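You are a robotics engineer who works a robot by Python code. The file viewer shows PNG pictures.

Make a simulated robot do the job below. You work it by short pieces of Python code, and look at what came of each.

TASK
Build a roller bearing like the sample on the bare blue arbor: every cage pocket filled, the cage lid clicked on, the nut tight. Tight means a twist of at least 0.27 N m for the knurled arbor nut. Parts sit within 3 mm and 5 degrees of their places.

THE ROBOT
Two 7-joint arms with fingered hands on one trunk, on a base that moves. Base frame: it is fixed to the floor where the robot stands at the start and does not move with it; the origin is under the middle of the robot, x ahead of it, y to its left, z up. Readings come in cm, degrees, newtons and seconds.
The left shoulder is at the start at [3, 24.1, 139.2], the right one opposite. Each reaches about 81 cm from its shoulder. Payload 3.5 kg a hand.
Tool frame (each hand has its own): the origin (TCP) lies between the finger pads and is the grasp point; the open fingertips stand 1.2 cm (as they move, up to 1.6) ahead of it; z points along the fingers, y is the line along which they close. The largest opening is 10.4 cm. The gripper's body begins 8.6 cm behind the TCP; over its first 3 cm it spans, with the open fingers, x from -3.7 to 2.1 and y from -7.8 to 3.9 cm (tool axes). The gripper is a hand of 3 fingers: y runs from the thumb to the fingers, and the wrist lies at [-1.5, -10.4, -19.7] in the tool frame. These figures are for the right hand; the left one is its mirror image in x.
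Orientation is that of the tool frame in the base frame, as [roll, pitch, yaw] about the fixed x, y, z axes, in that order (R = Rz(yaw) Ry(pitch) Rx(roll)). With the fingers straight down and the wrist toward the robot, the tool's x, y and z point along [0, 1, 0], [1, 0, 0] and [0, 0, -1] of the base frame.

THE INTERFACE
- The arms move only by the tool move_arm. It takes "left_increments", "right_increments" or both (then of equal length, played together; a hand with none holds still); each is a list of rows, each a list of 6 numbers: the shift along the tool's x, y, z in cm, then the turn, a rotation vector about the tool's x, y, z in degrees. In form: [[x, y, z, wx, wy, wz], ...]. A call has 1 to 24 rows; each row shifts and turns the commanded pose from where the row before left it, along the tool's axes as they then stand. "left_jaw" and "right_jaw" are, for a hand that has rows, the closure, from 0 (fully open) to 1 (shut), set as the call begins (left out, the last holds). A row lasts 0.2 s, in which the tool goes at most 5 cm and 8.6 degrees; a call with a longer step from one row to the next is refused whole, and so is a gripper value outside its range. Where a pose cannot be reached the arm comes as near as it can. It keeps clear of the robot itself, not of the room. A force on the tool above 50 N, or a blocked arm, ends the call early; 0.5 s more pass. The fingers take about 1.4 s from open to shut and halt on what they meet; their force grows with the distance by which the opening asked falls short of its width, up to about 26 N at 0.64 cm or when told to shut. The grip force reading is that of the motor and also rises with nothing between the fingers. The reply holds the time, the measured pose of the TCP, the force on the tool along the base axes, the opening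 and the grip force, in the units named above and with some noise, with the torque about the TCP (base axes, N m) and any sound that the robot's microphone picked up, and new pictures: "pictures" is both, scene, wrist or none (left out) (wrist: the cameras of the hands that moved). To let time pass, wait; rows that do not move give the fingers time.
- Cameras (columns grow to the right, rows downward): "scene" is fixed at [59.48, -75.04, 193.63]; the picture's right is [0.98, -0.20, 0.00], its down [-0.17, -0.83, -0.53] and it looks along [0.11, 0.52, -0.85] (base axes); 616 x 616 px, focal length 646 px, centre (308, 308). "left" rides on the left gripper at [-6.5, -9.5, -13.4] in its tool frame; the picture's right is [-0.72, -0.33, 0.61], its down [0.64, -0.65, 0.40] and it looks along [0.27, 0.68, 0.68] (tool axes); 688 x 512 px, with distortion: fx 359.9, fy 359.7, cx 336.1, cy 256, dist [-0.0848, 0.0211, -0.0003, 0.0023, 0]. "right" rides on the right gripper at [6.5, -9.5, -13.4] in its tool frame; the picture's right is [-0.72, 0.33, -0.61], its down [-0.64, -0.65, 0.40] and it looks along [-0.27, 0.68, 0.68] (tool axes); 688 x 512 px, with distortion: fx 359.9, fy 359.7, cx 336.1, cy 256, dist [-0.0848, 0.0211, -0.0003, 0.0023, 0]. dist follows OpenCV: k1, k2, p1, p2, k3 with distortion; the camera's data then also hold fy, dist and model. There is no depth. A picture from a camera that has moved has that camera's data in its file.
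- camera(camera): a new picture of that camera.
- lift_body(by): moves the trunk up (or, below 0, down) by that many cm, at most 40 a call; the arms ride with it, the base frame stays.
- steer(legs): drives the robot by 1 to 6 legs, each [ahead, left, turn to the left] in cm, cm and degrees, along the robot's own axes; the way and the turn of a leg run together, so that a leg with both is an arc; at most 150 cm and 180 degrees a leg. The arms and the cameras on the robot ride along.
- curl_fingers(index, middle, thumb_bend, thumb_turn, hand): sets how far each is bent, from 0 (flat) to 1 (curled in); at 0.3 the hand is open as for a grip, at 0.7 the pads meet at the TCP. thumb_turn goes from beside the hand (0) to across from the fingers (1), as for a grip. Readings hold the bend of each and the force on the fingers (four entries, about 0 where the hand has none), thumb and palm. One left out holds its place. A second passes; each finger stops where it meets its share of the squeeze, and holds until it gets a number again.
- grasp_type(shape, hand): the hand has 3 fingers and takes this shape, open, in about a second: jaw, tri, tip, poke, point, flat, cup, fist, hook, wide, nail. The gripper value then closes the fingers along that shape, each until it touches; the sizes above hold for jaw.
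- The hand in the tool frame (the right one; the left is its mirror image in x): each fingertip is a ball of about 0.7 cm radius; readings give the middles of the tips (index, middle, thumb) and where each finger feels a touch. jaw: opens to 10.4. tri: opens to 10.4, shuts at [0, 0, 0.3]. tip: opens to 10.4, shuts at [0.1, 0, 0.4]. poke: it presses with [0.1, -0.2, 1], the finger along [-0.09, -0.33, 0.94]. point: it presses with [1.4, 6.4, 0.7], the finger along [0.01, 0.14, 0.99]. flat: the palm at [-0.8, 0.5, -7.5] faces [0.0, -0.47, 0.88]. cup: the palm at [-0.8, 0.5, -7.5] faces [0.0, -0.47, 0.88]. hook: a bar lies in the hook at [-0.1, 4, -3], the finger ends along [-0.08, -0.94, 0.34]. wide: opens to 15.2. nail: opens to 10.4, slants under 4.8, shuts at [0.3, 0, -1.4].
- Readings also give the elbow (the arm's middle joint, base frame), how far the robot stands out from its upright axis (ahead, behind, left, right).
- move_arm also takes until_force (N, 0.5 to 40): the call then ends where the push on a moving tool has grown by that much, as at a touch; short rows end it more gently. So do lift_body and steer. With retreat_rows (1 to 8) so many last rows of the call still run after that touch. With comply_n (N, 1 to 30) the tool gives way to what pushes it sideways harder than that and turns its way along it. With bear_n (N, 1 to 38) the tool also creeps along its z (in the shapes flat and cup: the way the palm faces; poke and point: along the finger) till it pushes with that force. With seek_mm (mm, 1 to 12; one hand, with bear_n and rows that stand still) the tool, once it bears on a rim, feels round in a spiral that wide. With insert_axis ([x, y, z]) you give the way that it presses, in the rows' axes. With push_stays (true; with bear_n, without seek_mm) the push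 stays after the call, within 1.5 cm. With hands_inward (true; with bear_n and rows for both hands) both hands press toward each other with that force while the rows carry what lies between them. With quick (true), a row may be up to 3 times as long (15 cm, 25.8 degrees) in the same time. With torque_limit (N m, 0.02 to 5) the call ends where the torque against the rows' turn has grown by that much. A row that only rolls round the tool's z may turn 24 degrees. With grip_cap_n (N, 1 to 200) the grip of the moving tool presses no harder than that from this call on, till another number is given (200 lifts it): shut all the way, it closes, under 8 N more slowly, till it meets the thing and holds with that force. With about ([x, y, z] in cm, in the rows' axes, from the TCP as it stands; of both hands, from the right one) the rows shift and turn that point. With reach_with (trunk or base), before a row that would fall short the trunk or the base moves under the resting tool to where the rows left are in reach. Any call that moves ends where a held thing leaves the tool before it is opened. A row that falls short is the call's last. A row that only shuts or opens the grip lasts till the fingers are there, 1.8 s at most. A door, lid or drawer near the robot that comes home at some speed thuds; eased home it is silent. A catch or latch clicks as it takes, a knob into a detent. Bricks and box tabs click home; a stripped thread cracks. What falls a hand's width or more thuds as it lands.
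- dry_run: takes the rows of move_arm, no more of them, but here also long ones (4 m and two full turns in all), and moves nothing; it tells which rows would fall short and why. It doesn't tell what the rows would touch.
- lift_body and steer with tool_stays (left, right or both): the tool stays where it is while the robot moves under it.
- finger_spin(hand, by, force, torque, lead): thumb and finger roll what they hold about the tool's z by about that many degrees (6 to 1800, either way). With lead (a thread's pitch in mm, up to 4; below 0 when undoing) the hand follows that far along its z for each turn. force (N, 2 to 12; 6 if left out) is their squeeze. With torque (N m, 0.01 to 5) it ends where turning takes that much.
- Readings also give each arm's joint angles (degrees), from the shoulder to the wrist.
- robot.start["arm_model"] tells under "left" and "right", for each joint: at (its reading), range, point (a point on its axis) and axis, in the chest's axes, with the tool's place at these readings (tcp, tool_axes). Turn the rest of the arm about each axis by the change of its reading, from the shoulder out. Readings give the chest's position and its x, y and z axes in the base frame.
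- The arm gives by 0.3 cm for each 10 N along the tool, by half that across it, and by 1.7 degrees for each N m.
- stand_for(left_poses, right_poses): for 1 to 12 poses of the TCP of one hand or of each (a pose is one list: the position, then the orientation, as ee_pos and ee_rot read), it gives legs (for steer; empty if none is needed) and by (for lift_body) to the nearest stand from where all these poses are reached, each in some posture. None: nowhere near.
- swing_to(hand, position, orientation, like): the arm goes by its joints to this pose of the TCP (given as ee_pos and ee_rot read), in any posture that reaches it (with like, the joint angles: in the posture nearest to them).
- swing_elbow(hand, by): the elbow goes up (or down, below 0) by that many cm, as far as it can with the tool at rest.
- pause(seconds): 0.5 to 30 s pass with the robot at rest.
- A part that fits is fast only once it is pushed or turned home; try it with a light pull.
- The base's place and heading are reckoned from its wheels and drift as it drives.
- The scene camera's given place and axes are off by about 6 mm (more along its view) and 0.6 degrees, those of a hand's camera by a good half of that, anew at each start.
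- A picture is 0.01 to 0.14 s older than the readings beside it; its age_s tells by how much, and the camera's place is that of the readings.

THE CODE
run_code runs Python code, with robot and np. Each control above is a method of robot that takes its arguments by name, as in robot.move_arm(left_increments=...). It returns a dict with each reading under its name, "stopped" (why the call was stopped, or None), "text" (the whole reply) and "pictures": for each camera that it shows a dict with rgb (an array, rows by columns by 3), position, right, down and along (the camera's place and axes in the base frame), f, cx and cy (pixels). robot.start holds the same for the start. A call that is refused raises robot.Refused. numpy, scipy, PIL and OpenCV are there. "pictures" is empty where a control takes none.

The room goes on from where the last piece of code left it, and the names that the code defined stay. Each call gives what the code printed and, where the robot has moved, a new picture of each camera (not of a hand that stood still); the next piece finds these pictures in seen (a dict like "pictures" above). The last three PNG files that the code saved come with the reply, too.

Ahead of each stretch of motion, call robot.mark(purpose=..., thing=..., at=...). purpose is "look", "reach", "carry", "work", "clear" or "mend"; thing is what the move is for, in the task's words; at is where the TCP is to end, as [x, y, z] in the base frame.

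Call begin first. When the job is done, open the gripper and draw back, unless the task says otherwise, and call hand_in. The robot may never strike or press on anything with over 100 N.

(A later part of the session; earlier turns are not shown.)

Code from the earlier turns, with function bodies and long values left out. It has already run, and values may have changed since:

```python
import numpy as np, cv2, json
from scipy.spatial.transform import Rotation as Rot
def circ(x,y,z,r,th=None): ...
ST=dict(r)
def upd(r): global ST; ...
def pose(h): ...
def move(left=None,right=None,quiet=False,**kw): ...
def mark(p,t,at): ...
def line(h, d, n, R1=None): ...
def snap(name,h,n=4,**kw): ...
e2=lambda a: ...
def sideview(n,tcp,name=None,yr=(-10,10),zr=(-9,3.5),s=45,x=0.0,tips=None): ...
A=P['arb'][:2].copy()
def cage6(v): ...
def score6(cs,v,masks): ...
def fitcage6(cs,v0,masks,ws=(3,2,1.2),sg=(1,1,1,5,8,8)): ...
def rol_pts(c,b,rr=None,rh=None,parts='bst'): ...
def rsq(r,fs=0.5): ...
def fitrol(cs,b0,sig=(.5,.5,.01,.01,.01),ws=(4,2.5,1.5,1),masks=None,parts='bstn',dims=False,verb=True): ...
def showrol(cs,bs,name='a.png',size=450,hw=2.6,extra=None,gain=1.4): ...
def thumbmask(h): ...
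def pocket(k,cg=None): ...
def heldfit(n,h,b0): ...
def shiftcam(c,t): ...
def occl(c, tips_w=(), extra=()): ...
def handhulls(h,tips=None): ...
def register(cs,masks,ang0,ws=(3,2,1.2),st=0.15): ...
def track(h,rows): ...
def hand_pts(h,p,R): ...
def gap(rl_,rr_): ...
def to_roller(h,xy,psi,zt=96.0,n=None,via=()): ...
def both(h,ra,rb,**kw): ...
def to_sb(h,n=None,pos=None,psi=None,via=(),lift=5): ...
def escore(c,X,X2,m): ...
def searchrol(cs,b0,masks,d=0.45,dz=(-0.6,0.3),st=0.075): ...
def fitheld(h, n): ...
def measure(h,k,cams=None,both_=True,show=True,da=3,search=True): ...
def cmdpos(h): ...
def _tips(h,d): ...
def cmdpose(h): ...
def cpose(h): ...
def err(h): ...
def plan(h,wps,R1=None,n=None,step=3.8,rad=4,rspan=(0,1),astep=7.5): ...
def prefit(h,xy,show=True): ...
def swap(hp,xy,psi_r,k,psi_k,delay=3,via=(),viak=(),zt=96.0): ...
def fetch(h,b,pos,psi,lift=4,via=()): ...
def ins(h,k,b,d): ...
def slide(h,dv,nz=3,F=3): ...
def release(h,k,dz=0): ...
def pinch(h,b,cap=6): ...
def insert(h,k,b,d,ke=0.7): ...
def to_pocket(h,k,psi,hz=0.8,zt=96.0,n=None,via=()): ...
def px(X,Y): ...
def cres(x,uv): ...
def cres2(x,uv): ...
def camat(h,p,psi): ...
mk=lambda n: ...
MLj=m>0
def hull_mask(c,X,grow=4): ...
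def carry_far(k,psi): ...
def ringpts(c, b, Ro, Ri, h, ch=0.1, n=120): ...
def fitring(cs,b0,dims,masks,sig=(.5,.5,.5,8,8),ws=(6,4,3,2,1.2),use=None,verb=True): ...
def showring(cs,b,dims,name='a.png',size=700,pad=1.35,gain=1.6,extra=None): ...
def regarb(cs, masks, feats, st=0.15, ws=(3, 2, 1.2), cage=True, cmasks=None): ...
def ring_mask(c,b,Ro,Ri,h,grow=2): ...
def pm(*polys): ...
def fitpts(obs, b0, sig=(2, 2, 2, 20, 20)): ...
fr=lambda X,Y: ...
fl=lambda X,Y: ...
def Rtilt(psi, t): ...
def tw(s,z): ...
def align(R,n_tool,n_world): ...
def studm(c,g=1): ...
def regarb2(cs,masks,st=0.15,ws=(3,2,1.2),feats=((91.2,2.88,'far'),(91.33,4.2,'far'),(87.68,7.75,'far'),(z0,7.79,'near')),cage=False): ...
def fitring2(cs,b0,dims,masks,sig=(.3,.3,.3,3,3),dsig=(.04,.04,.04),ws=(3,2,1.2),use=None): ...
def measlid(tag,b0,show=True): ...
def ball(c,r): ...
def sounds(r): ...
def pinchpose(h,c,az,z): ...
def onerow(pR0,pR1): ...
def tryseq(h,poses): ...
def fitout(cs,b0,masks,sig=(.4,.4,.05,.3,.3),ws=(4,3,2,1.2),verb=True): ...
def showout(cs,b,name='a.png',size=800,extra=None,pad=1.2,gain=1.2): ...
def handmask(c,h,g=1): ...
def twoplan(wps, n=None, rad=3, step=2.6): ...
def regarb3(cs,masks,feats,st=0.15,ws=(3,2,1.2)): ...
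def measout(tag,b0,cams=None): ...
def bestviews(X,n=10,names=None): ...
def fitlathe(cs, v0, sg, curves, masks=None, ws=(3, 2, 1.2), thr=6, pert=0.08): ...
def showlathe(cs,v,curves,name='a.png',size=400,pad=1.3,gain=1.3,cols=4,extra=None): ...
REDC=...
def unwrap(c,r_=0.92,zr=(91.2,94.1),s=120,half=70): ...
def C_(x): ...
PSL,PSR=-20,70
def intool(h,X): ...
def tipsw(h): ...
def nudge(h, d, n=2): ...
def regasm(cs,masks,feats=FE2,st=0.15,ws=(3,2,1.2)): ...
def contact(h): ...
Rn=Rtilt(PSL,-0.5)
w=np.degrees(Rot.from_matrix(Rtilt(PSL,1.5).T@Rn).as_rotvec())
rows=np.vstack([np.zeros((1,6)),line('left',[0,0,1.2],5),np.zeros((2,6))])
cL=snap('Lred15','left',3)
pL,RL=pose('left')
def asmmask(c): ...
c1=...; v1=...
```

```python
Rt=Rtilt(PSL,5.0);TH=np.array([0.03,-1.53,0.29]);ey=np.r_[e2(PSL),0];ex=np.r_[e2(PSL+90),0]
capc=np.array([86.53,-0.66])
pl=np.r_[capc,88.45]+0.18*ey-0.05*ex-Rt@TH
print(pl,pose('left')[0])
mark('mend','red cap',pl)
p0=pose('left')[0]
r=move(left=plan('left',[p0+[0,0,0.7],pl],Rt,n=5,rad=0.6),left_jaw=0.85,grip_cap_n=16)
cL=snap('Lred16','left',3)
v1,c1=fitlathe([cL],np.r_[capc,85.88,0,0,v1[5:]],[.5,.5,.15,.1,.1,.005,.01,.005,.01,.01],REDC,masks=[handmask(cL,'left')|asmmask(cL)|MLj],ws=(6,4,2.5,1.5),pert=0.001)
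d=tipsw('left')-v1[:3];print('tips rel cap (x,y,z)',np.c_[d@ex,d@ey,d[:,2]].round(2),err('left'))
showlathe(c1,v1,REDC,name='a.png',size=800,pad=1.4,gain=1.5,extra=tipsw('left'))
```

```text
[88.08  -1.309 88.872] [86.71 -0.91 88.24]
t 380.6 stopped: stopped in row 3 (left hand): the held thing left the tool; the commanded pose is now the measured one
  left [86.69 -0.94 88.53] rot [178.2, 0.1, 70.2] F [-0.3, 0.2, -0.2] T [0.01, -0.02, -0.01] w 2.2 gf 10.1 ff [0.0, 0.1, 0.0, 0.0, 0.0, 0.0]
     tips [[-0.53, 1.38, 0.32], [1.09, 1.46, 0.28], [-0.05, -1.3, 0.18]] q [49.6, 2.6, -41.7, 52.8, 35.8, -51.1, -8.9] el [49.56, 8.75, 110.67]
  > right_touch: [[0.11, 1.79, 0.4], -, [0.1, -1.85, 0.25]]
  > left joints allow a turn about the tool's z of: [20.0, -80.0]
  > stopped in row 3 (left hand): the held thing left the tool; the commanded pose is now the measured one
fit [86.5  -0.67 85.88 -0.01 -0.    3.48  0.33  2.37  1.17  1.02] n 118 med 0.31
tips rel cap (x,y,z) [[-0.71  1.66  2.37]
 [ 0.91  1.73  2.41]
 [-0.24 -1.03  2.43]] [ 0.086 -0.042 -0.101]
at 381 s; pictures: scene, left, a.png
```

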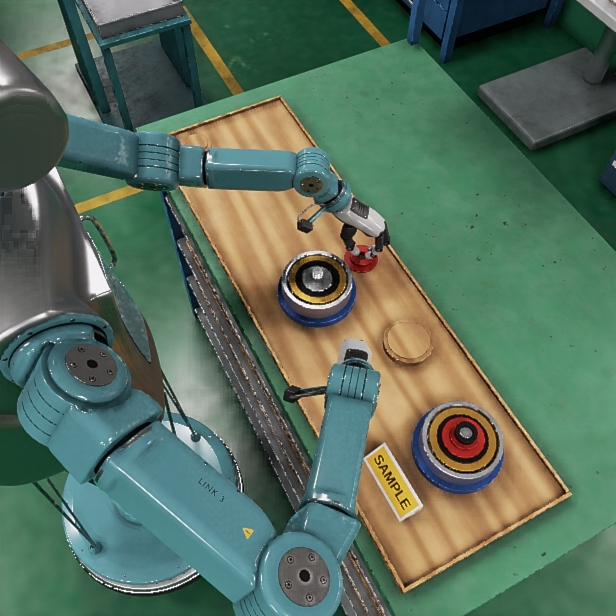

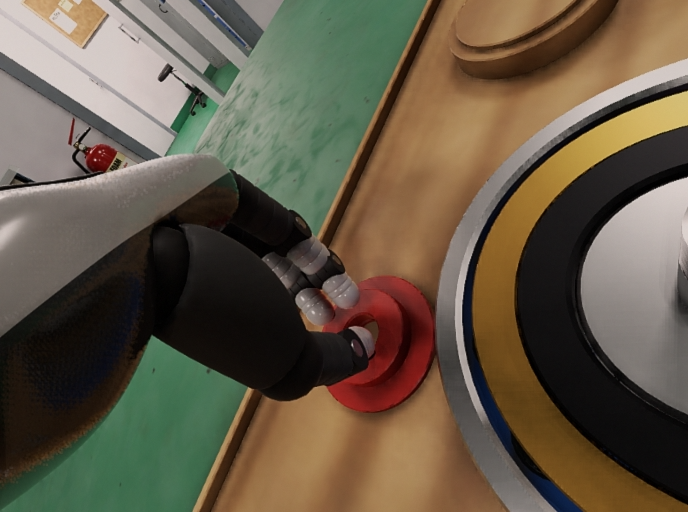

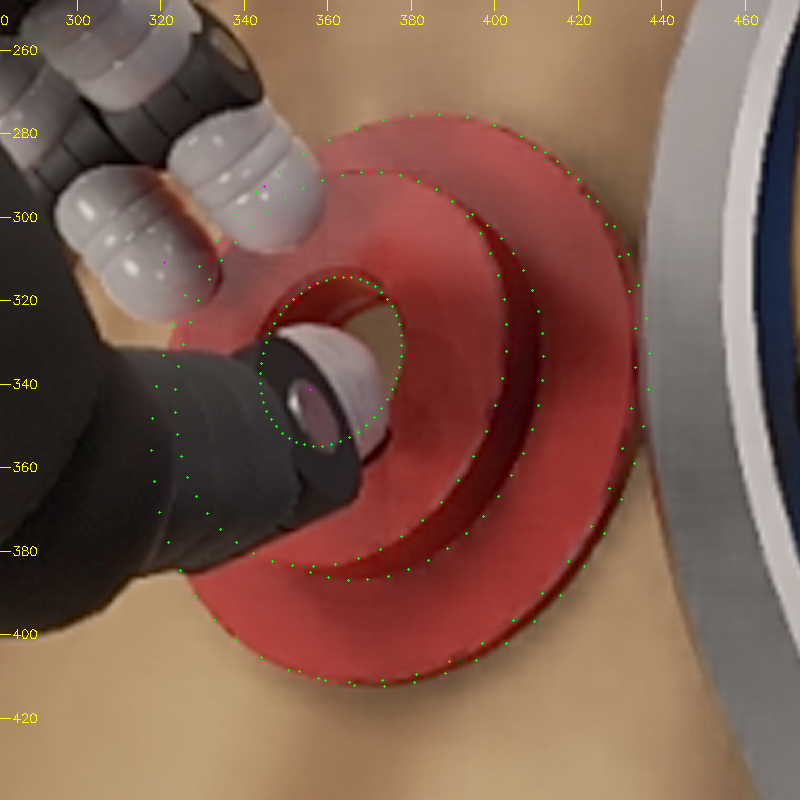

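```python
capc=v1[:2].copy()
pl=np.r_[capc,88.3]+0.18*ey-0.05*ex-Rt@TH
mark('mend','red cap',pl)
r=move(left=plan('left',[pl],Rt,n=4),left_jaw=0.84)
cL=snap('Lred17','left',3)
v1,c1=fitlathe([cL],np.r_[capc,85.88,0,0,v1[5:]],[.5,.5,.15,.1,.1,.005,.01,.005,.01,.01],REDC,masks=[handmask(cL,'left')|asmmask(cL)|MLj],ws=(6,4,2.5,1.5),pert=0.001)
d=tipsw('left')-v1[:3];print('tips rel cap (x,y,z)',np.c_[d@ex,d@ey,d[:,2]].round(2),err('left'))
showlathe(c1,v1,REDC,name='a.png',size=800,pad=1.4,gain=1.5,extra=tipsw('left'))
```

```text
t 382.1 stopped: None
  left [88.17 -1.39 88.63] rot [174.9, 0.2, 70.0] F [0.8, 0.2, -0.3] T [-0.02, 0.02, 0.01] w 1.6 gf 0.0 ff [0.0, 0.0, 0.1, 0.1, 0.0, 0.0]
     tips [[-0.6, 1.51, 0.36], [1.07, 1.57, 0.4], [-0.04, -1.65, 0.32]] q [50.1, 1.2, -41.1, 49.4, 36.7, -46.1, -11.2] el [49.87, 8.38, 111.19]
  > right_touch: [[0.11, 1.81, 0.43], -, [0.12, -1.95, 0.33]]
  > left joints allow a turn about the tool's z of: [20.0, -70.0]
code132:10: RuntimeWarning: invalid value encountered in cast
  m=np.zeros((512,688),np.uint8);cv2.fillConvexPoly(m,cv2.convexHull(proj(c,X).astype(np.int32)),1);return cv2.dilate(m,np.ones((2*grow+1,2*grow+1),np.uint8))>0
fit [86.55 -0.67 85.92 -0.01  0.01  3.48  0.34  2.37  1.16  1.02] n 134 med 0.33
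tips rel cap (x,y,z) [[-0.73  3.3   2.49]
 [ 0.94  3.36  2.45]
 [-0.17  0.15  2.25]] [ 0.002 -0.072 -0.04 ]
at 382 s; pictures: scene, left, a.png
```

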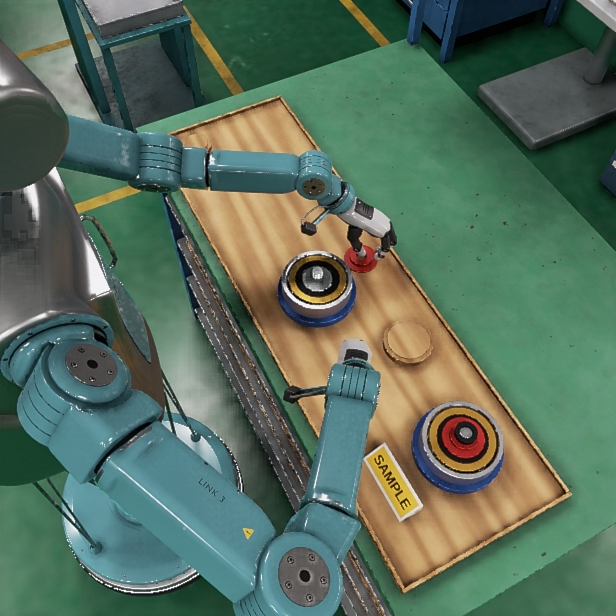

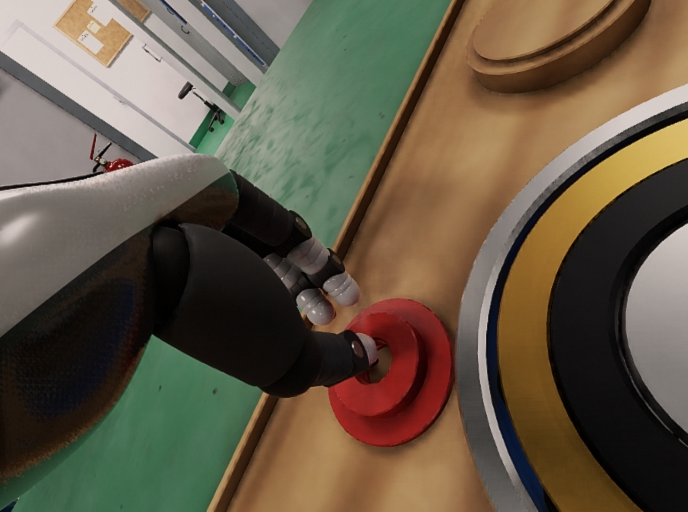

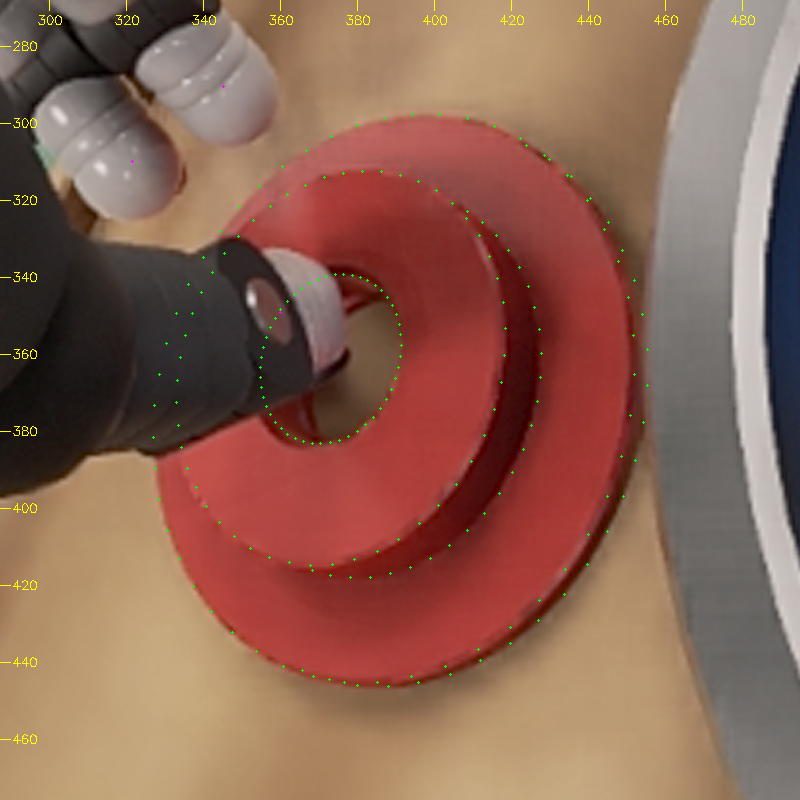

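```python
d=0.12*ex-0.02*ey+np.array([0,0,-1.2])
mark('mend','red cap',pose('left')[0]+d)
r=move(left=nudge('left',d,5))
cL=snap('Lred18','left',3)
v1,c1=fitlathe([cL],v1,[.5,.5,.15,.1,.1,.005,.01,.005,.01,.01],REDC,masks=[handmask(cL,'left')|asmmask(cL)|MLj],ws=(6,4,2.5,1.5),pert=0.001)
d=tipsw('left')-v1[:3];print('tips rel cap (x,y,z)',np.c_[d@ex,d@ey,d[:,2]].round(2),err('left'),contact('left') if max(ST['left_finger forces'])>0.4 else '')
showlathe(c1,v1,REDC,name='a.png',size=800,pad=1.4,gain=1.5,extra=tipsw('left'))
```

```text
t 383.5 stopped: None
  left [88.23 -1.07 87.5 ] rot [174.9, 0.1, 70.0] F [-0.6, 0.5, -0.7] T [-0.02, 0.0, 0.0] w 1.6 gf 0.0 ff [0.0, 0.0, 0.0, 0.0, 0.0, 0.0]
     tips [[-0.6, 1.51, 0.36], [1.07, 1.57, 0.4], [-0.04, -1.65, 0.32]] q [50.3, 0.4, -41.0, 46.0, 37.8, -43.8, -13.3] el [49.88, 7.87, 111.05]
  > right_touch: [[0.12, 1.75, 0.41], -, [0.09, -1.92, 0.27]]
  > left joints allow a turn about the tool's z of: [20.0, -70.0]
fit [86.63 -0.63 85.87 -0.01  0.    3.49  0.34  2.37  1.16  1.03] n 57 med 0.31
tips rel cap (x,y,z) [[-0.47  3.19  1.41]
 [ 1.2   3.25  1.37]
 [ 0.09  0.04  1.17]] [0.01  0.164 0.036]
at 384 s; pictures: scene, left, a.png
```

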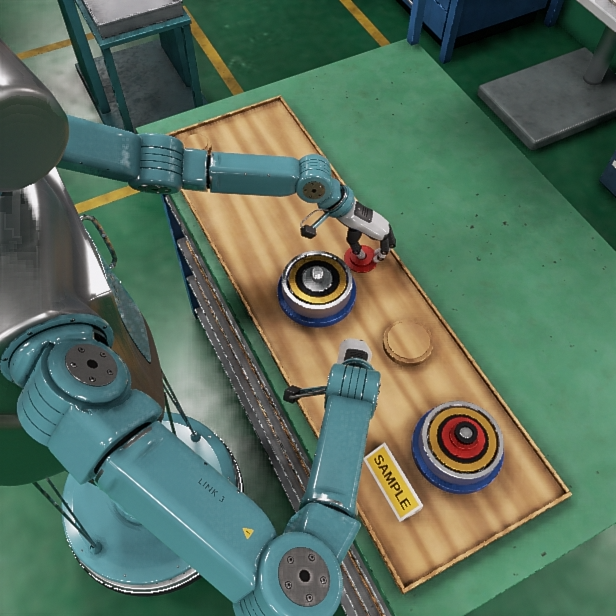

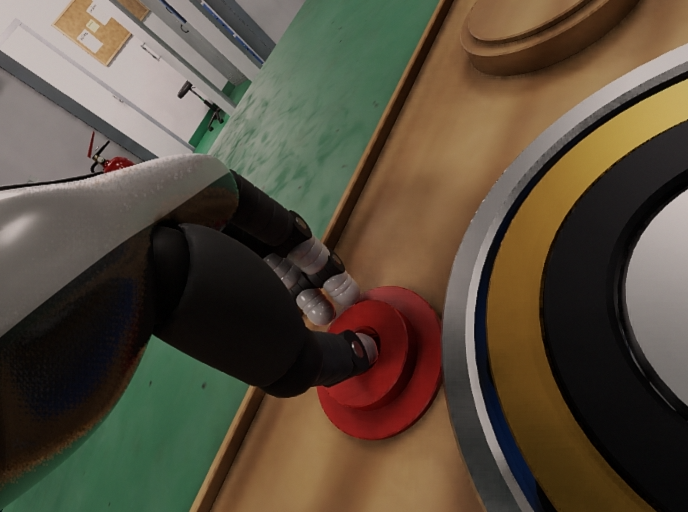

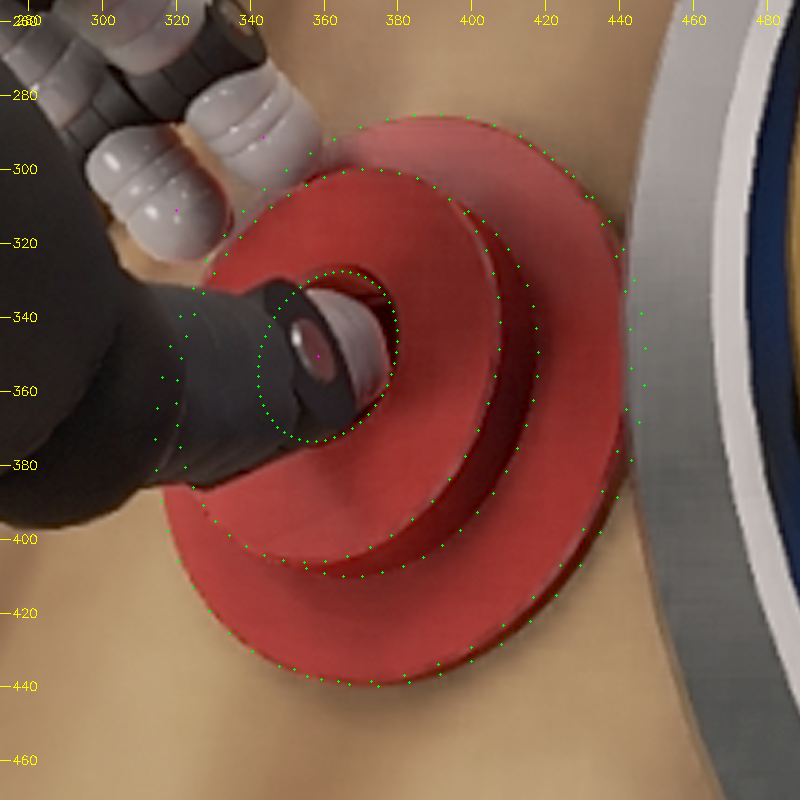

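```python
r=move(left=np.zeros((4,6)),bear_n=3)
d=tipsw('left')-v1[:3];print('tips rel cap (x,y,z)',np.c_[d@ex,d@ey,d[:,2]].round(2),err('left'),contact('left'))
```

```text
t 384.9 stopped: None
  left [88.31 -1.3  87.32] rot [174.7, 0.1, 70.3] F [-0.2, -0.4, 2.7] T [0.04, -0.03, 0.0] w 1.74 gf 0.0 ff [0.0, 2.7, 0.0, 0.0, 0.0, 0.1]
     tips [[-0.73, 1.48, 0.38], [1.1, 1.48, 0.37], [0.09, -1.65, 0.35]] q [50.3, 0.2, -40.9, 45.1, 38.1, -43.0, -13.8] el [50.36, 8.03, 110.94]
  > left_mean force: [-0.47, 0.12, 1.85]
  > left_touch: [-, [0.88, 1.33, 1.18], -]
  > right_mean force: [-0.02, -0.24, -0.78]
  > right_touch: [[0.01, 1.82, 0.38], -, [0.01, -1.97, 0.25]]
  > left joints allow a turn about the tool's z of: [10.0, -70.0]
tips rel cap (x,y,z) [[-0.78  3.32  1.21]
 [ 1.05  3.31  1.22]
 [ 0.02  0.2   0.95]] [ 0.139 -0.076  0.262] [None, [-0.22, -0.15, 0.81], None]
at 385 s; pictures: scene
```

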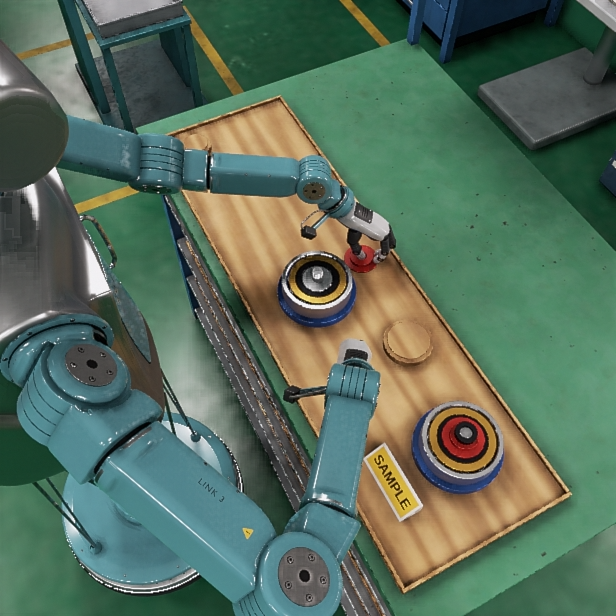

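```python
r=move(left=np.zeros((4,6)),left_jaw=1.0,grip_cap_n=14,bear_n=4)
cL=snap('Lred19','left',3)
def capmask(c,h='left'):
    p,R=pose(h);t=p+np.array(ST[h+'_fingertips'])@R.T;up=-R[:,2];y=R[:,1];m=np.zeros((512,688),bool)
    for q,dy in ((t[0],1),(t[1],1)): m|=hull_mask(c,np.vstack([ball(q,0.75),ball(q+2*up+1.6*y,0.9)]),1)
    m|=hull_mask(c,np.vstack([ball(t[2],0.8),ball(t[2]+2*up-0.9*y,1.0),ball(t[2]+4*up-1.8*y,1.3)]),1)
    return m
v1,c1=fitlathe([cL],v1,[.5,.5,.15,4,4,.005,.01,.005,.01,.01],REDC,masks=[capmask(cL)|asmmask(cL)|MLj],ws=(6,4,2.5,1.5),pert=0.001)
d=tipsw('left')-v1[:3];print('tips rel cap (x,y,z)',np.c_[d@ex,d@ey,d[:,2]].round(2),err('left'),contact('left'),intool('left',v1[:3]))
showlathe(c1,v1,REDC,name='a.png',size=800,pad=1.4,gain=1.5,extra=tipsw('left'))
```

```text
t 386.1 stopped: None
  left [88.3  -1.28 87.33] rot [174.6, 0.1, 70.2] F [-0.4, 0.8, 4.3] T [-0.02, -0.08, 0.07] w 1.02 gf 14.3 ff [12.0, 3.8, 0.0, 0.1, 12.5, 0.0]
     tips [[-0.65, 1.15, 0.26], [1.1, 0.9, 0.36], [-0.12, -1.17, 0.18]] q [50.3, 0.1, -40.9, 45.1, 38.0, -42.9, -13.8] el [50.36, 8.03, 110.94]
  > left_mean force: [0.74, -0.1, 3.09]
  > left_touch: [[-0.81, 0.82, 0.54], [0.72, 0.54, 0.43], [0.04, -0.79, 0.3]]
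  > right_mean force: [0.12, 0.16, -1.2]
  > right_touch: [[-0.03, 1.83, 0.37], -, [-0.04, -1.86, 0.25]]
  > left joints allow a turn about the tool's z of: [10.0, -70.0]
fit [86.77 -0.69 85.75  0.88 -0.02  3.48  0.34  2.37  1.16  1.03] n 53 med 0.29
tips rel cap (x,y,z) [[-0.67  2.81  1.43]
 [ 1.08  2.57  1.31]
 [-0.15  0.49  1.29]] [ 0.153 -0.121  0.348] [[-0.16, -0.33, 0.28], [-0.38, -0.36, 0.07], [0.16, 0.38, 0.12]] [ 0.035 -1.783  1.42 ]
at 386 s; pictures: scene, left, a.png
```

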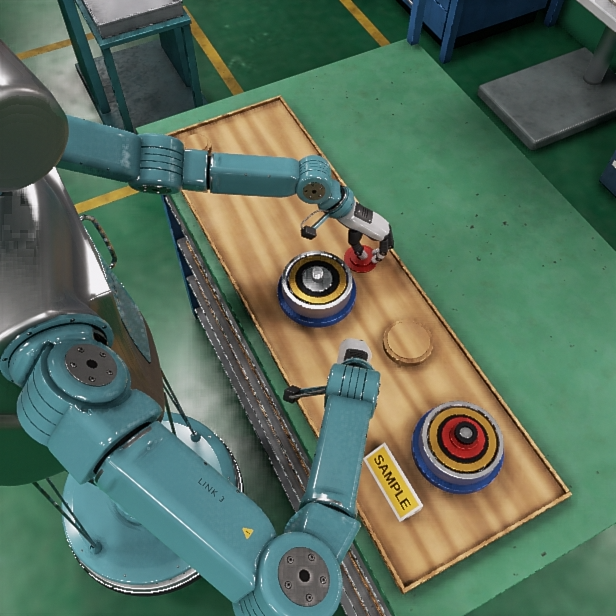

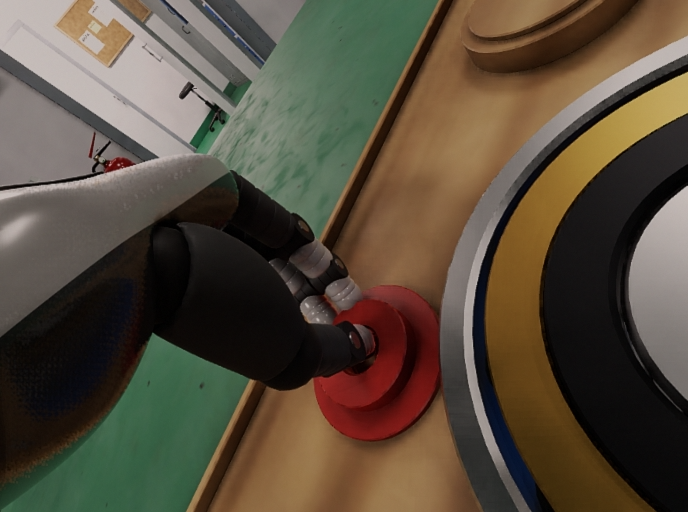

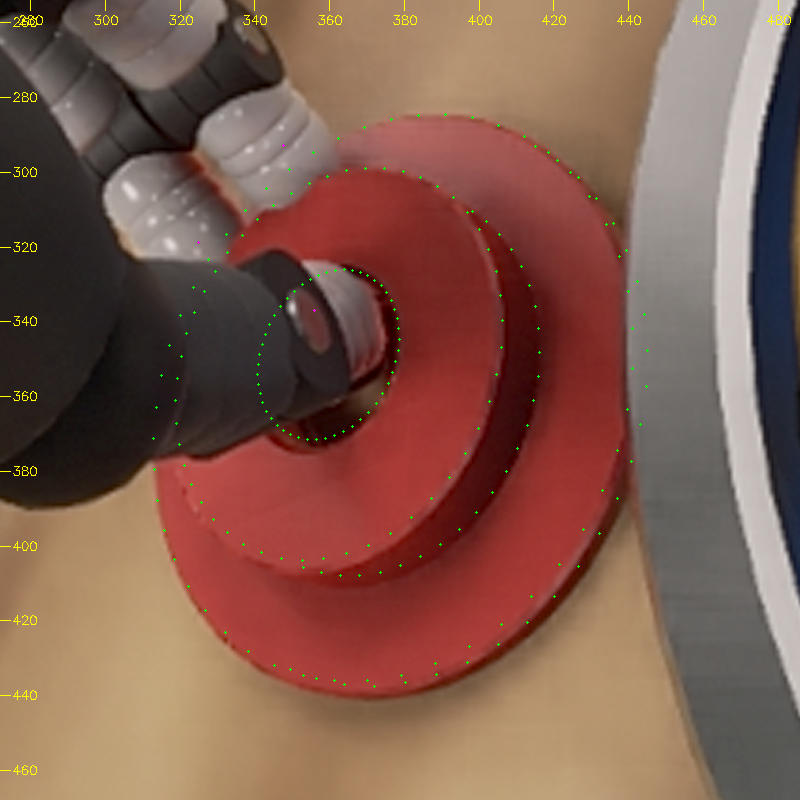

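```python
def sample(h,n=8):
    T=[];Fm=[];FF=[];tips=[]
    for i in range(n):
        q=robot.camera(camera='scene' if False else h)
        if h+'_touch' not in q: print(list(q.keys()));return
        T.append([[np.nan]*3 if (t is None or isinstance(t,str)) else t for t in q[h+'_touch']]);Fm.append(q[h+'_ft_force']);FF.append(q[h+'_finger forces']);tips.append(q[h+'_fingertips'])
    T=np.array(T,float);print('touch',np.nanmean(T,0).round(2).tolist(),'sd',np.nanstd(T,0).mean().round(2),'tips',np.mean(tips,0).round(2).tolist(),'F',np.mean(Fm,0).round(2),'ff',np.mean(FF,0).round(1))
    return np.nanmean(T,0)
T=sample('left')
def asmmask(c):
    X=np.vstack([circ(*A,91.2,6.85),circ(*A,87.7,6.85)]);d=X-c['position'];ca=(d@np.array(c['along']))/np.linalg.norm(d,axis=1)
    return hull_mask(c,X[ca>0.55],1) if (ca>0.55).sum()>3 else np.zeros((512,688),bool)
v1,c1=fitlathe([cL],np.r_[86.6,-0.65,85.87,0,0,v1[5:]],[.5,.5,.15,4,4,.005,.01,.005,.01,.01],REDC,masks=[capmask(cL)|asmmask(cL)|MLj],ws=(6,4,2.5,1.5),pert=0.001)
p,R=pose('left')
d=tipsw('left')-v1[:3];print('tips rel cap (x,y,z)',np.c_[d@ex,d@ey,d[:,2]].round(2),intool('left',v1[:3]))
if T is not None: d=p+T@R.T-v1[:3];print('touch rel cap',np.c_[d@ex,d@ey,d[:,2]].round(2))
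showlathe(c1,v1,REDC,name='a.png',size=800,pad=1.4,gain=1.5,extra=tipsw('left'))
```

```text
['stopped', 'text', 'taken', 'pictures']
fit [86.57 -0.7  85.95  0.37 -0.37  3.49  0.34  2.36  1.16  1.03] n 98 med 0.26
tips rel cap (x,y,z) [[-0.6   3.    1.23]
 [ 1.15  2.75  1.1 ]
 [-0.08  0.68  1.09]] [-0.035 -1.95   1.199]
at 386 s; pictures: a.png
```

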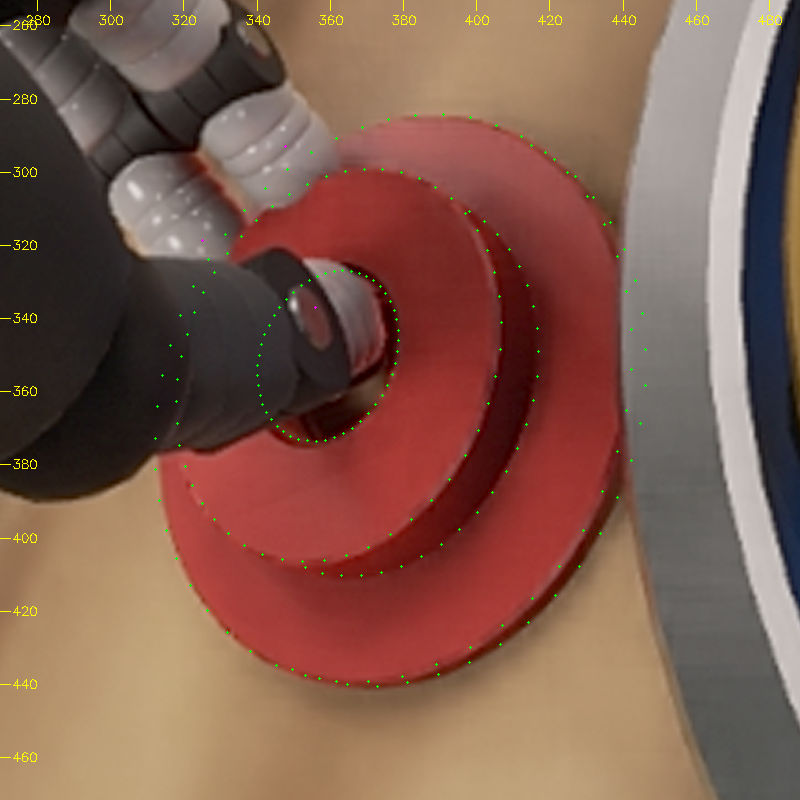

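```python
rows=np.vstack([np.zeros((1,6)),np.tile([0,0,0,-2.0,0,0],(2,1)),np.zeros((2,6))])
r=move(left=rows,about=[0,1.0,1.15],bear_n=6,left_jaw=1.0,grip_cap_n=2.5)
d=tipsw('left')-v1[:3];print('tips rel cap (x,y,z)',np.c_[d@ex,d@ey,d[:,2]].round(2),contact('left'))
r=move(left=np.zeros((3,6)),left_jaw=1.0,grip_cap_n=15)
cL=snap('Lred20','left',3)
v1,c1=fitlathe([cL],v1,[.5,.5,.15,4,4,.005,.01,.005,.01,.01],REDC,masks=[capmask(cL)|asmmask(cL)|MLj],ws=(6,4,2.5,1.5),pert=0.001)
d=tipsw('left')-v1[:3];print('tips rel cap (x,y,z)',np.c_[d@ex,d@ey,d[:,2]].round(2),err('left'),contact('left'),intool('left',v1[:3]))
showlathe(c1,v1,REDC,name='a.png',size=800,pad=1.4,gain=1.5,extra=tipsw('left'))
```

```text
t 387.4 stopped: None
  left [88.23 -1.23 87.21] rot [171.0, 0.1, 70.2] F [-1.2, 0.9, 7.9] T [0.02, 0.08, 0.0] w 0.82 gf 2.7 ff [1.9, 1.2, 0.0, 0.0, 9.3, 0.1]
     tips [[-0.63, 1.18, 0.37], [1.06, 1.1, 0.43], [0.03, -1.25, 0.32]] q [47.5, 1.9, -40.3, 49.1, 38.2, -40.1, -14.2] el [48.65, 8.4, 109.78]
  > left_mean force: [-1.26, 0.22, 6.42]
  > left_touch: [[-0.65, 0.7, 0.4], [0.9, 0.44, 0.33], [-0.23, -1.1, 0.82]]
  > right_mean force: [-0.34, 0.09, -0.75]
  > right_touch: [[0.02, 1.72, 0.39], -, [0.01, -1.94, 0.29]]
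  > left joints allow a turn about the tool's z of: [20.0, -80.0]
tips rel cap (x,y,z) [[-0.56  2.97  1.08]
 [ 1.13  2.9   1.  ]
 [ 0.09  0.56  0.75]] [[-0.02, -0.48, 0.03], [-0.16, -0.66, -0.1], [-0.26, 0.15, 0.5]]
t 388.3 stopped: None
  left [88.22 -1.24 87.16] rot [171.0, 0.1, 70.2] F [-1.5, -0.8, 5.7] T [-0.06, 0.07, 0.01] w 0.82 gf 15.5 ff [9.8, 5.5, 0.1, 0.1, 17.0, 0.1]
     tips [[-0.57, 1.09, 0.36], [1.05, 0.87, 0.33], [-0.02, -1.14, 0.21]] q [47.5, 1.9, -40.3, 49.1, 38.3, -40.0, -14.2] el [48.65, 8.4, 109.78]
  > left_mean force: [-1.25, -0.26, 6.22]
  > left_touch: [[-0.45, 0.69, 0.38], [0.92, 0.61, 0.39], [-0.06, -0.8, 0.46]]
  > right_mean force: [-0.15, -0.02, -0.69]
  > right_touch: [[-0.01, 1.77, 0.5], -, [-0.01, -1.89, 0.31]]
  > left joints allow a turn about the tool's z of: [20.0, -80.0]
fit [86.41 -0.69 86.03  0.59  0.55  3.49  0.34  2.37  1.16  1.03] n 75 med 0.41
tips rel cap (x,y,z) [[-0.46  3.02  0.94]
 [ 1.16  2.8   0.93]
 [ 0.08  0.8   0.74]] [ 0.061 -0.062  0.34 ] [[0.12, -0.4, 0.02], [-0.13, -0.26, 0.06], [-0.04, 0.34, 0.25]] [-0.094 -2.042  0.816]
at 388 s; pictures: scene, left, a.png
```

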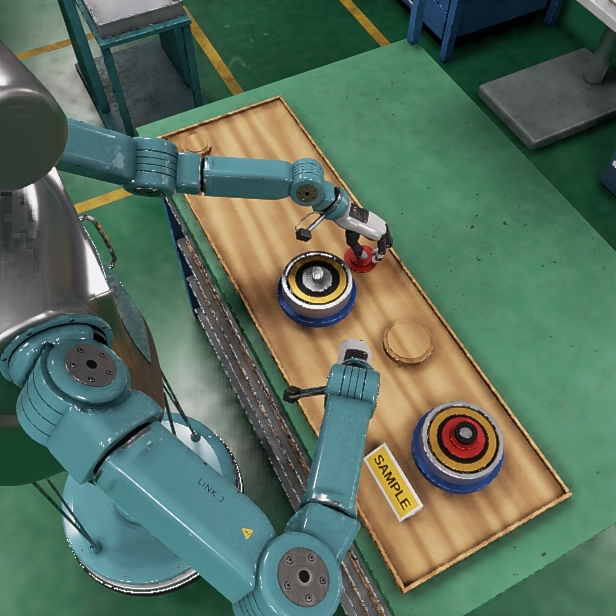

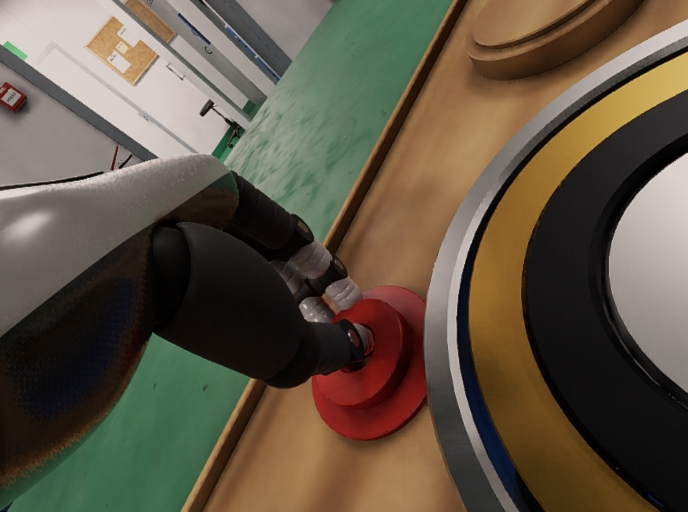

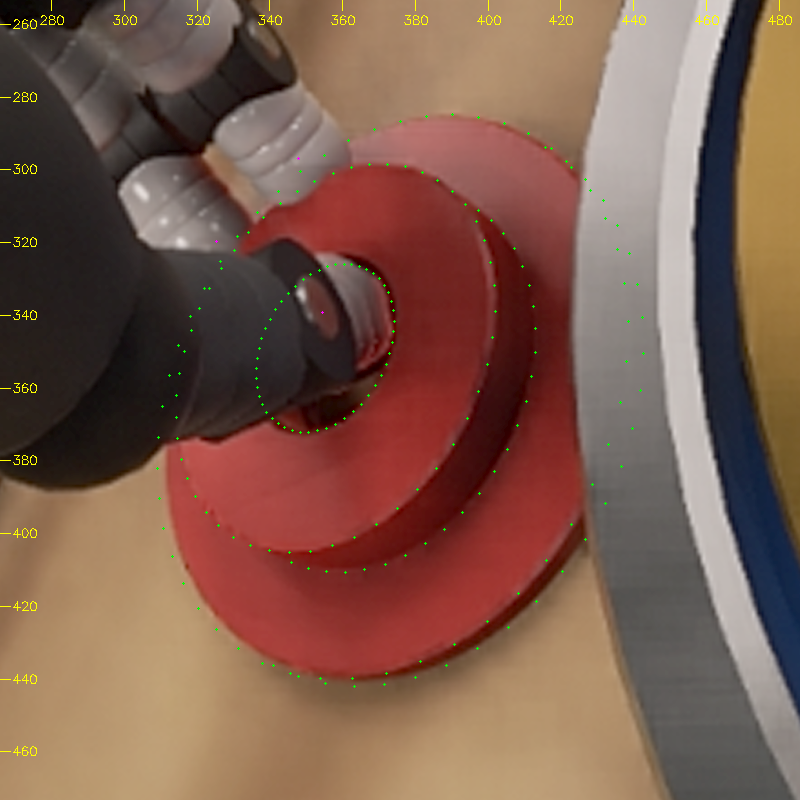

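```python
mark('carry','red cap',pose('left')[0]+[0,0,1.0])
r=move(left=np.vstack([line('left',[0,0,1.3],5)]))
cL=snap('Lred21','left',3)
pL,RL=pose('left')
v1,c1=fitlathe([cL],np.r_[pL+RL@np.array([-0.03,-1.95,0.95]),0,0,v1[5:]],[.5,.5,.3,6,6,.005,.01,.005,.01,.01],REDC,masks=[capmask(cL)|asmmask(cL)|MLj],ws=(6,4,2.5,1.5),pert=0.001)
d=tipsw('left')-v1[:3];print('tips rel cap (x,y,z)',np.c_[d@ex,d@ey,d[:,2]].round(2),err('left'),contact('left'),intool('left',v1[:3]))
showlathe(c1,v1,REDC,name='a.png',size=800,pad=1.4,gain=1.5,extra=tipsw('left'))
```

```text
t 389.8 stopped: None
  left [87.98 -1.23 88.05] rot [171.1, 0.1, 70.2] F [0.0, 0.0, -1.9] T [-0.04, -0.03, -0.02] w 0.74 gf 14.8 ff [9.0, 5.0, 0.1, 0.0, 13.2, 0.0]
     tips [[-0.47, 0.98, 0.41], [1.24, 0.95, 0.32], [-0.02, -1.17, 0.21]] q [47.0, 2.8, -40.2, 52.6, 36.9, -42.3, -12.1] el [48.39, 8.84, 109.76]
  > left_touch: [[-0.52, 0.71, 0.49], [0.98, 0.48, 0.46], [0.04, -0.71, 0.31]]
  > right_touch: [[-0.04, 1.8, 0.36], -, [-0.05, -1.85, 0.23]]
  > left joints allow a turn about the tool's z of: [30.0, -80.0]
fit [86.35 -0.69 86.67 -0.34 -3.57  3.49  0.34  2.37  1.15  1.04] n 87 med 0.33
tips rel cap (x,y,z) [[-0.42  2.75  1.13]
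 [ 1.29  2.7   1.21]
 [ 0.03  0.59  0.99]] [-0.084 -0.049 -0.086] [[-0.05, -0.27, 0.08], [-0.26, -0.47, 0.14], [0.06, 0.46, 0.1]] [-0.043 -1.907  1.099]
at 390 s; pictures: scene, left, a.png
```

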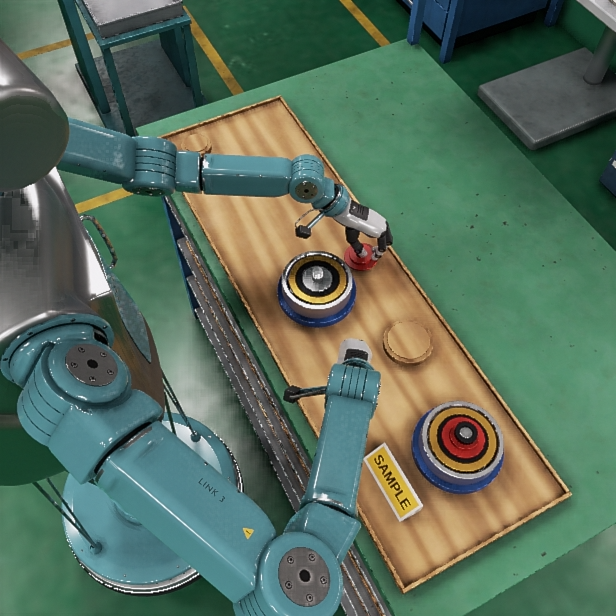

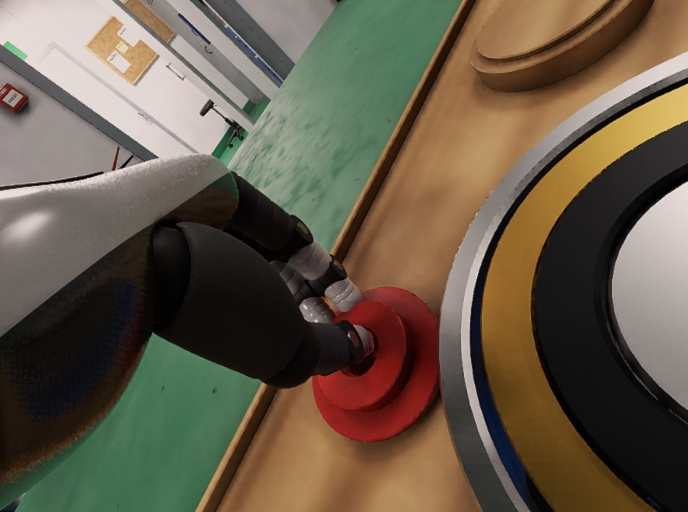

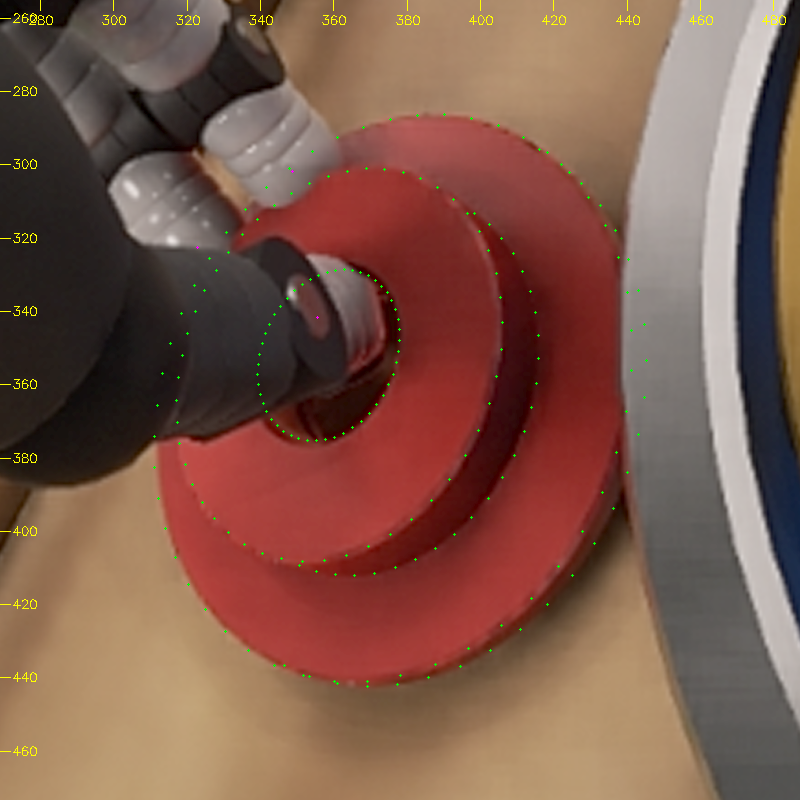

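```python
def shiftpx(a,b,box):
    x0,y0,x1,y1=box;g=lambda c:cv2.GaussianBlur(c['rgb'].astype(np.float32)[y0:y1,x0:x1]@np.array([1,-.5,-.5],np.float32),(0,0),1.0)
    M=np.eye(2,3,dtype=np.float32);cc,M=cv2.findTransformECC(g(a),g(b),M,cv2.MOTION_TRANSLATION,(3,100,1e-5));return M[:,2].round(2)
c0=cL
for i in range(2):
    r=upd(robot.pause(seconds=1.0));print(r['time_s'],r['left_mean force'],r['left_finger forces'],r['left_fingertips'],contact('left'))
    cL=snap('Lred22','left',3)
    print(shiftpx(c0,cL,(330,385,420,455)),shiftpx(c0,cL,(365,275,425,335)))
v1,c1=fitlathe([cL],v1,[.5,.5,.3,6,6,.005,.01,.005,.01,.01],REDC,masks=[capmask(cL)|asmmask(cL)|MLj],ws=(4,2.5,1.5),pert=0.001)
print(intool('left',v1[:3]))
```

```text
390.8 [-0.27, -0.2, -2.05] [9.1, 4.8, 0.0, 0.0, 13.2, 0.0] [[-0.47, 0.98, 0.41], [1.24, 0.95, 0.32], [-0.02, -1.17, 0.21]] [[-0.03, -0.3, -0.03], [-0.35, -0.42, 0.13], [0.01, 0.48, 0.05]]
[-0.1   0.22] [-0.41  0.  ]
391.8 [-0.33, 0.04, -2.02] [9.1, 4.9, 0.1, 0.1, 13.2, 0.0] [[-0.47, 0.98, 0.41], [1.24, 0.95, 0.32], [-0.02, -1.17, 0.21]] [[0.0, -0.31, 0.02], [-0.28, -0.51, 0.09], [0.08, 0.52, 0.14]]
[-0.04  0.21] [-0.07  0.17]
fit [86.34 -0.69 86.63 -0.6  -3.47  3.48  0.35  2.37  1.15  1.04] n 86 med 0.29
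[-0.036 -1.89   1.141]
at 392 s; pictures: scene
```

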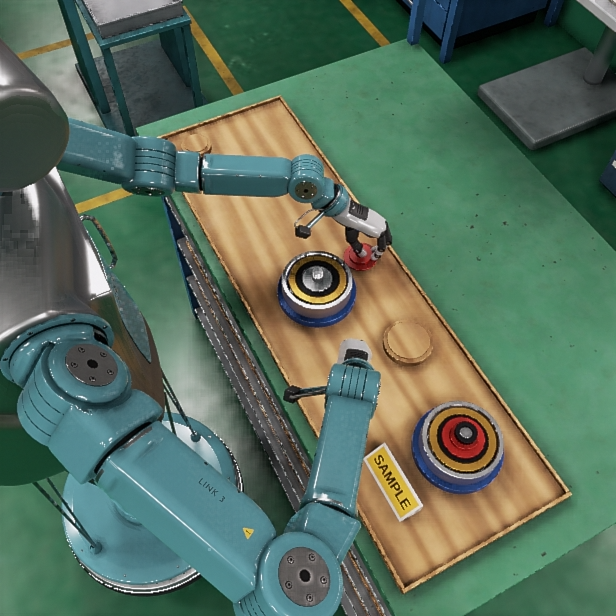

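```python
CAPT=np.array([-0.04,-1.9,1.12])
pL,RL=pose('left');Rc=cpose('left')[1]
Rfix=Rot.from_rotvec(np.radians([0.45,3.5,0])).as_matrix()
Rl=Rfix@Rc
tcp=lambda c,R:np.array(c)-R@CAPT
pl=tcp(np.r_[A,94.5],Rl)
wl=[tcp([86.2,-0.8,92.6],Rc),tcp([80.8,-4.3,94.9],Rl),pl]
rl=plan('left',wl,Rl,rad=2.5,step=1.45,rspan=(0.1,0.8));n=len(rl)
rr=plan('right',[[75.5,-23.5,95.6]],62,n=n)
print(n,gap(rl,rr));print(np.round([p+R@CAPT for p,R in track('left',rl)],1))
print(robot.dry_run(left_increments=rl.tolist(),right_increments=rr.tolist())['text'][:100])
```

```text
15 [20.3 19.9 19.5 18.9 18.  17.  15.8 14.8 13.8 12.8 11.6 10.   8.4  7.5  7.2]
[[86.3 -0.7 87. ]
 [86.3 -0.7 88. ]
 [86.2 -0.8 89.4]
 [86.1 -0.8 90.8]
 [85.6 -1.1 92. ]
 [84.8 -1.7 93. ]
 [83.7 -2.4 93.5]
 [82.6 -3.1 94. ]
 [81.5 -3.8 94.4]
 [80.3 -4.6 94.6]
 [79.2 -5.3 94.7]
 [78.  -6.1 94.6]
 [76.8 -6.8 94.5]
 [76.1 -7.3 94.5]
 [75.9 -7.5 94.4]]
every row is in reach
left fingertips at the last pose, as now bent (base frame): [[78.5, -8.7, 95.5
at 392 s; pictures: scene
```

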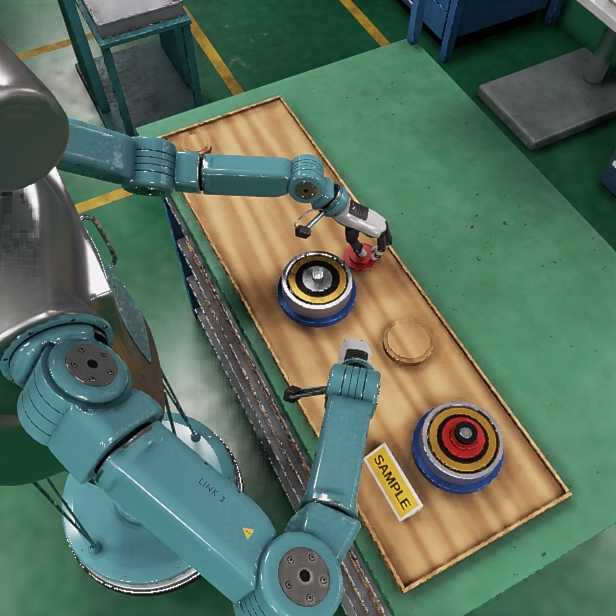

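```python
wl=[tcp([86.2,-0.8,92.8],Rc),tcp([81.0,-4.2,95.2],Rl),pl]
rl=plan('left',wl,Rl,n=16,rad=2.5,rspan=(0.1,0.8));rr=plan('right',[[75.5,-23.5,95.6]],62,n=16)
mark('carry','red cap',pl)
r=move(left=rl,right=rr)
cL=snap('Lred23','left',3);cR=snap('Rred23','right',3)
```

```text
t 395.5 stopped: None
  left [77.65 -7.72 95.8 ] rot [174.5, 0.6, 70.0] F [0.5, 0.6, -2.0] T [0.0, -0.04, 0.0] w 0.79 gf 15.0 ff [9.4, 6.3, 0.0, 0.0, 13.5, 0.0]
     tips [[-0.47, 0.98, 0.41], [1.24, 0.95, 0.32], [0.02, -1.21, 0.31]] q [38.0, 11.1, -46.6, 96.6, 24.1, -70.1, 14.7] el [43.7, 11.97, 106.6]
  right [ 75.55 -23.53  95.59] rot [-180.0, 0.1, 152.1] F [0.0, 0.3, -0.9] T [0.0, 0.04, 0.02] w 3.16 gf 8.4 ff [7.4, 0.0, 0.1, 0.1, 7.4, 0.1]
     tips [[-0.03, 2.26, 0.46], [-0.91, -0.22, -5.86], [0.0, -2.51, 0.38]] q [56.3, 53.7, -74.8, 116.4, 51.7, -50.6, 20.8] el [63.73, -59.88, 118.4]
  > left_touch: [[-0.45, 0.57, 0.41], [0.88, 0.51, 0.45], [0.12, -0.63, 0.29]]
  > right_touch: [[-0.02, 1.83, 0.39], -, [0.0, -1.91, 0.36]]
  > left joints allow a turn about the tool's z of: [100.0, -60.0]
  > right joints allow a turn about the tool's z of: [140.0, -190.0]
at 396 s; pictures: scene, right, left
```

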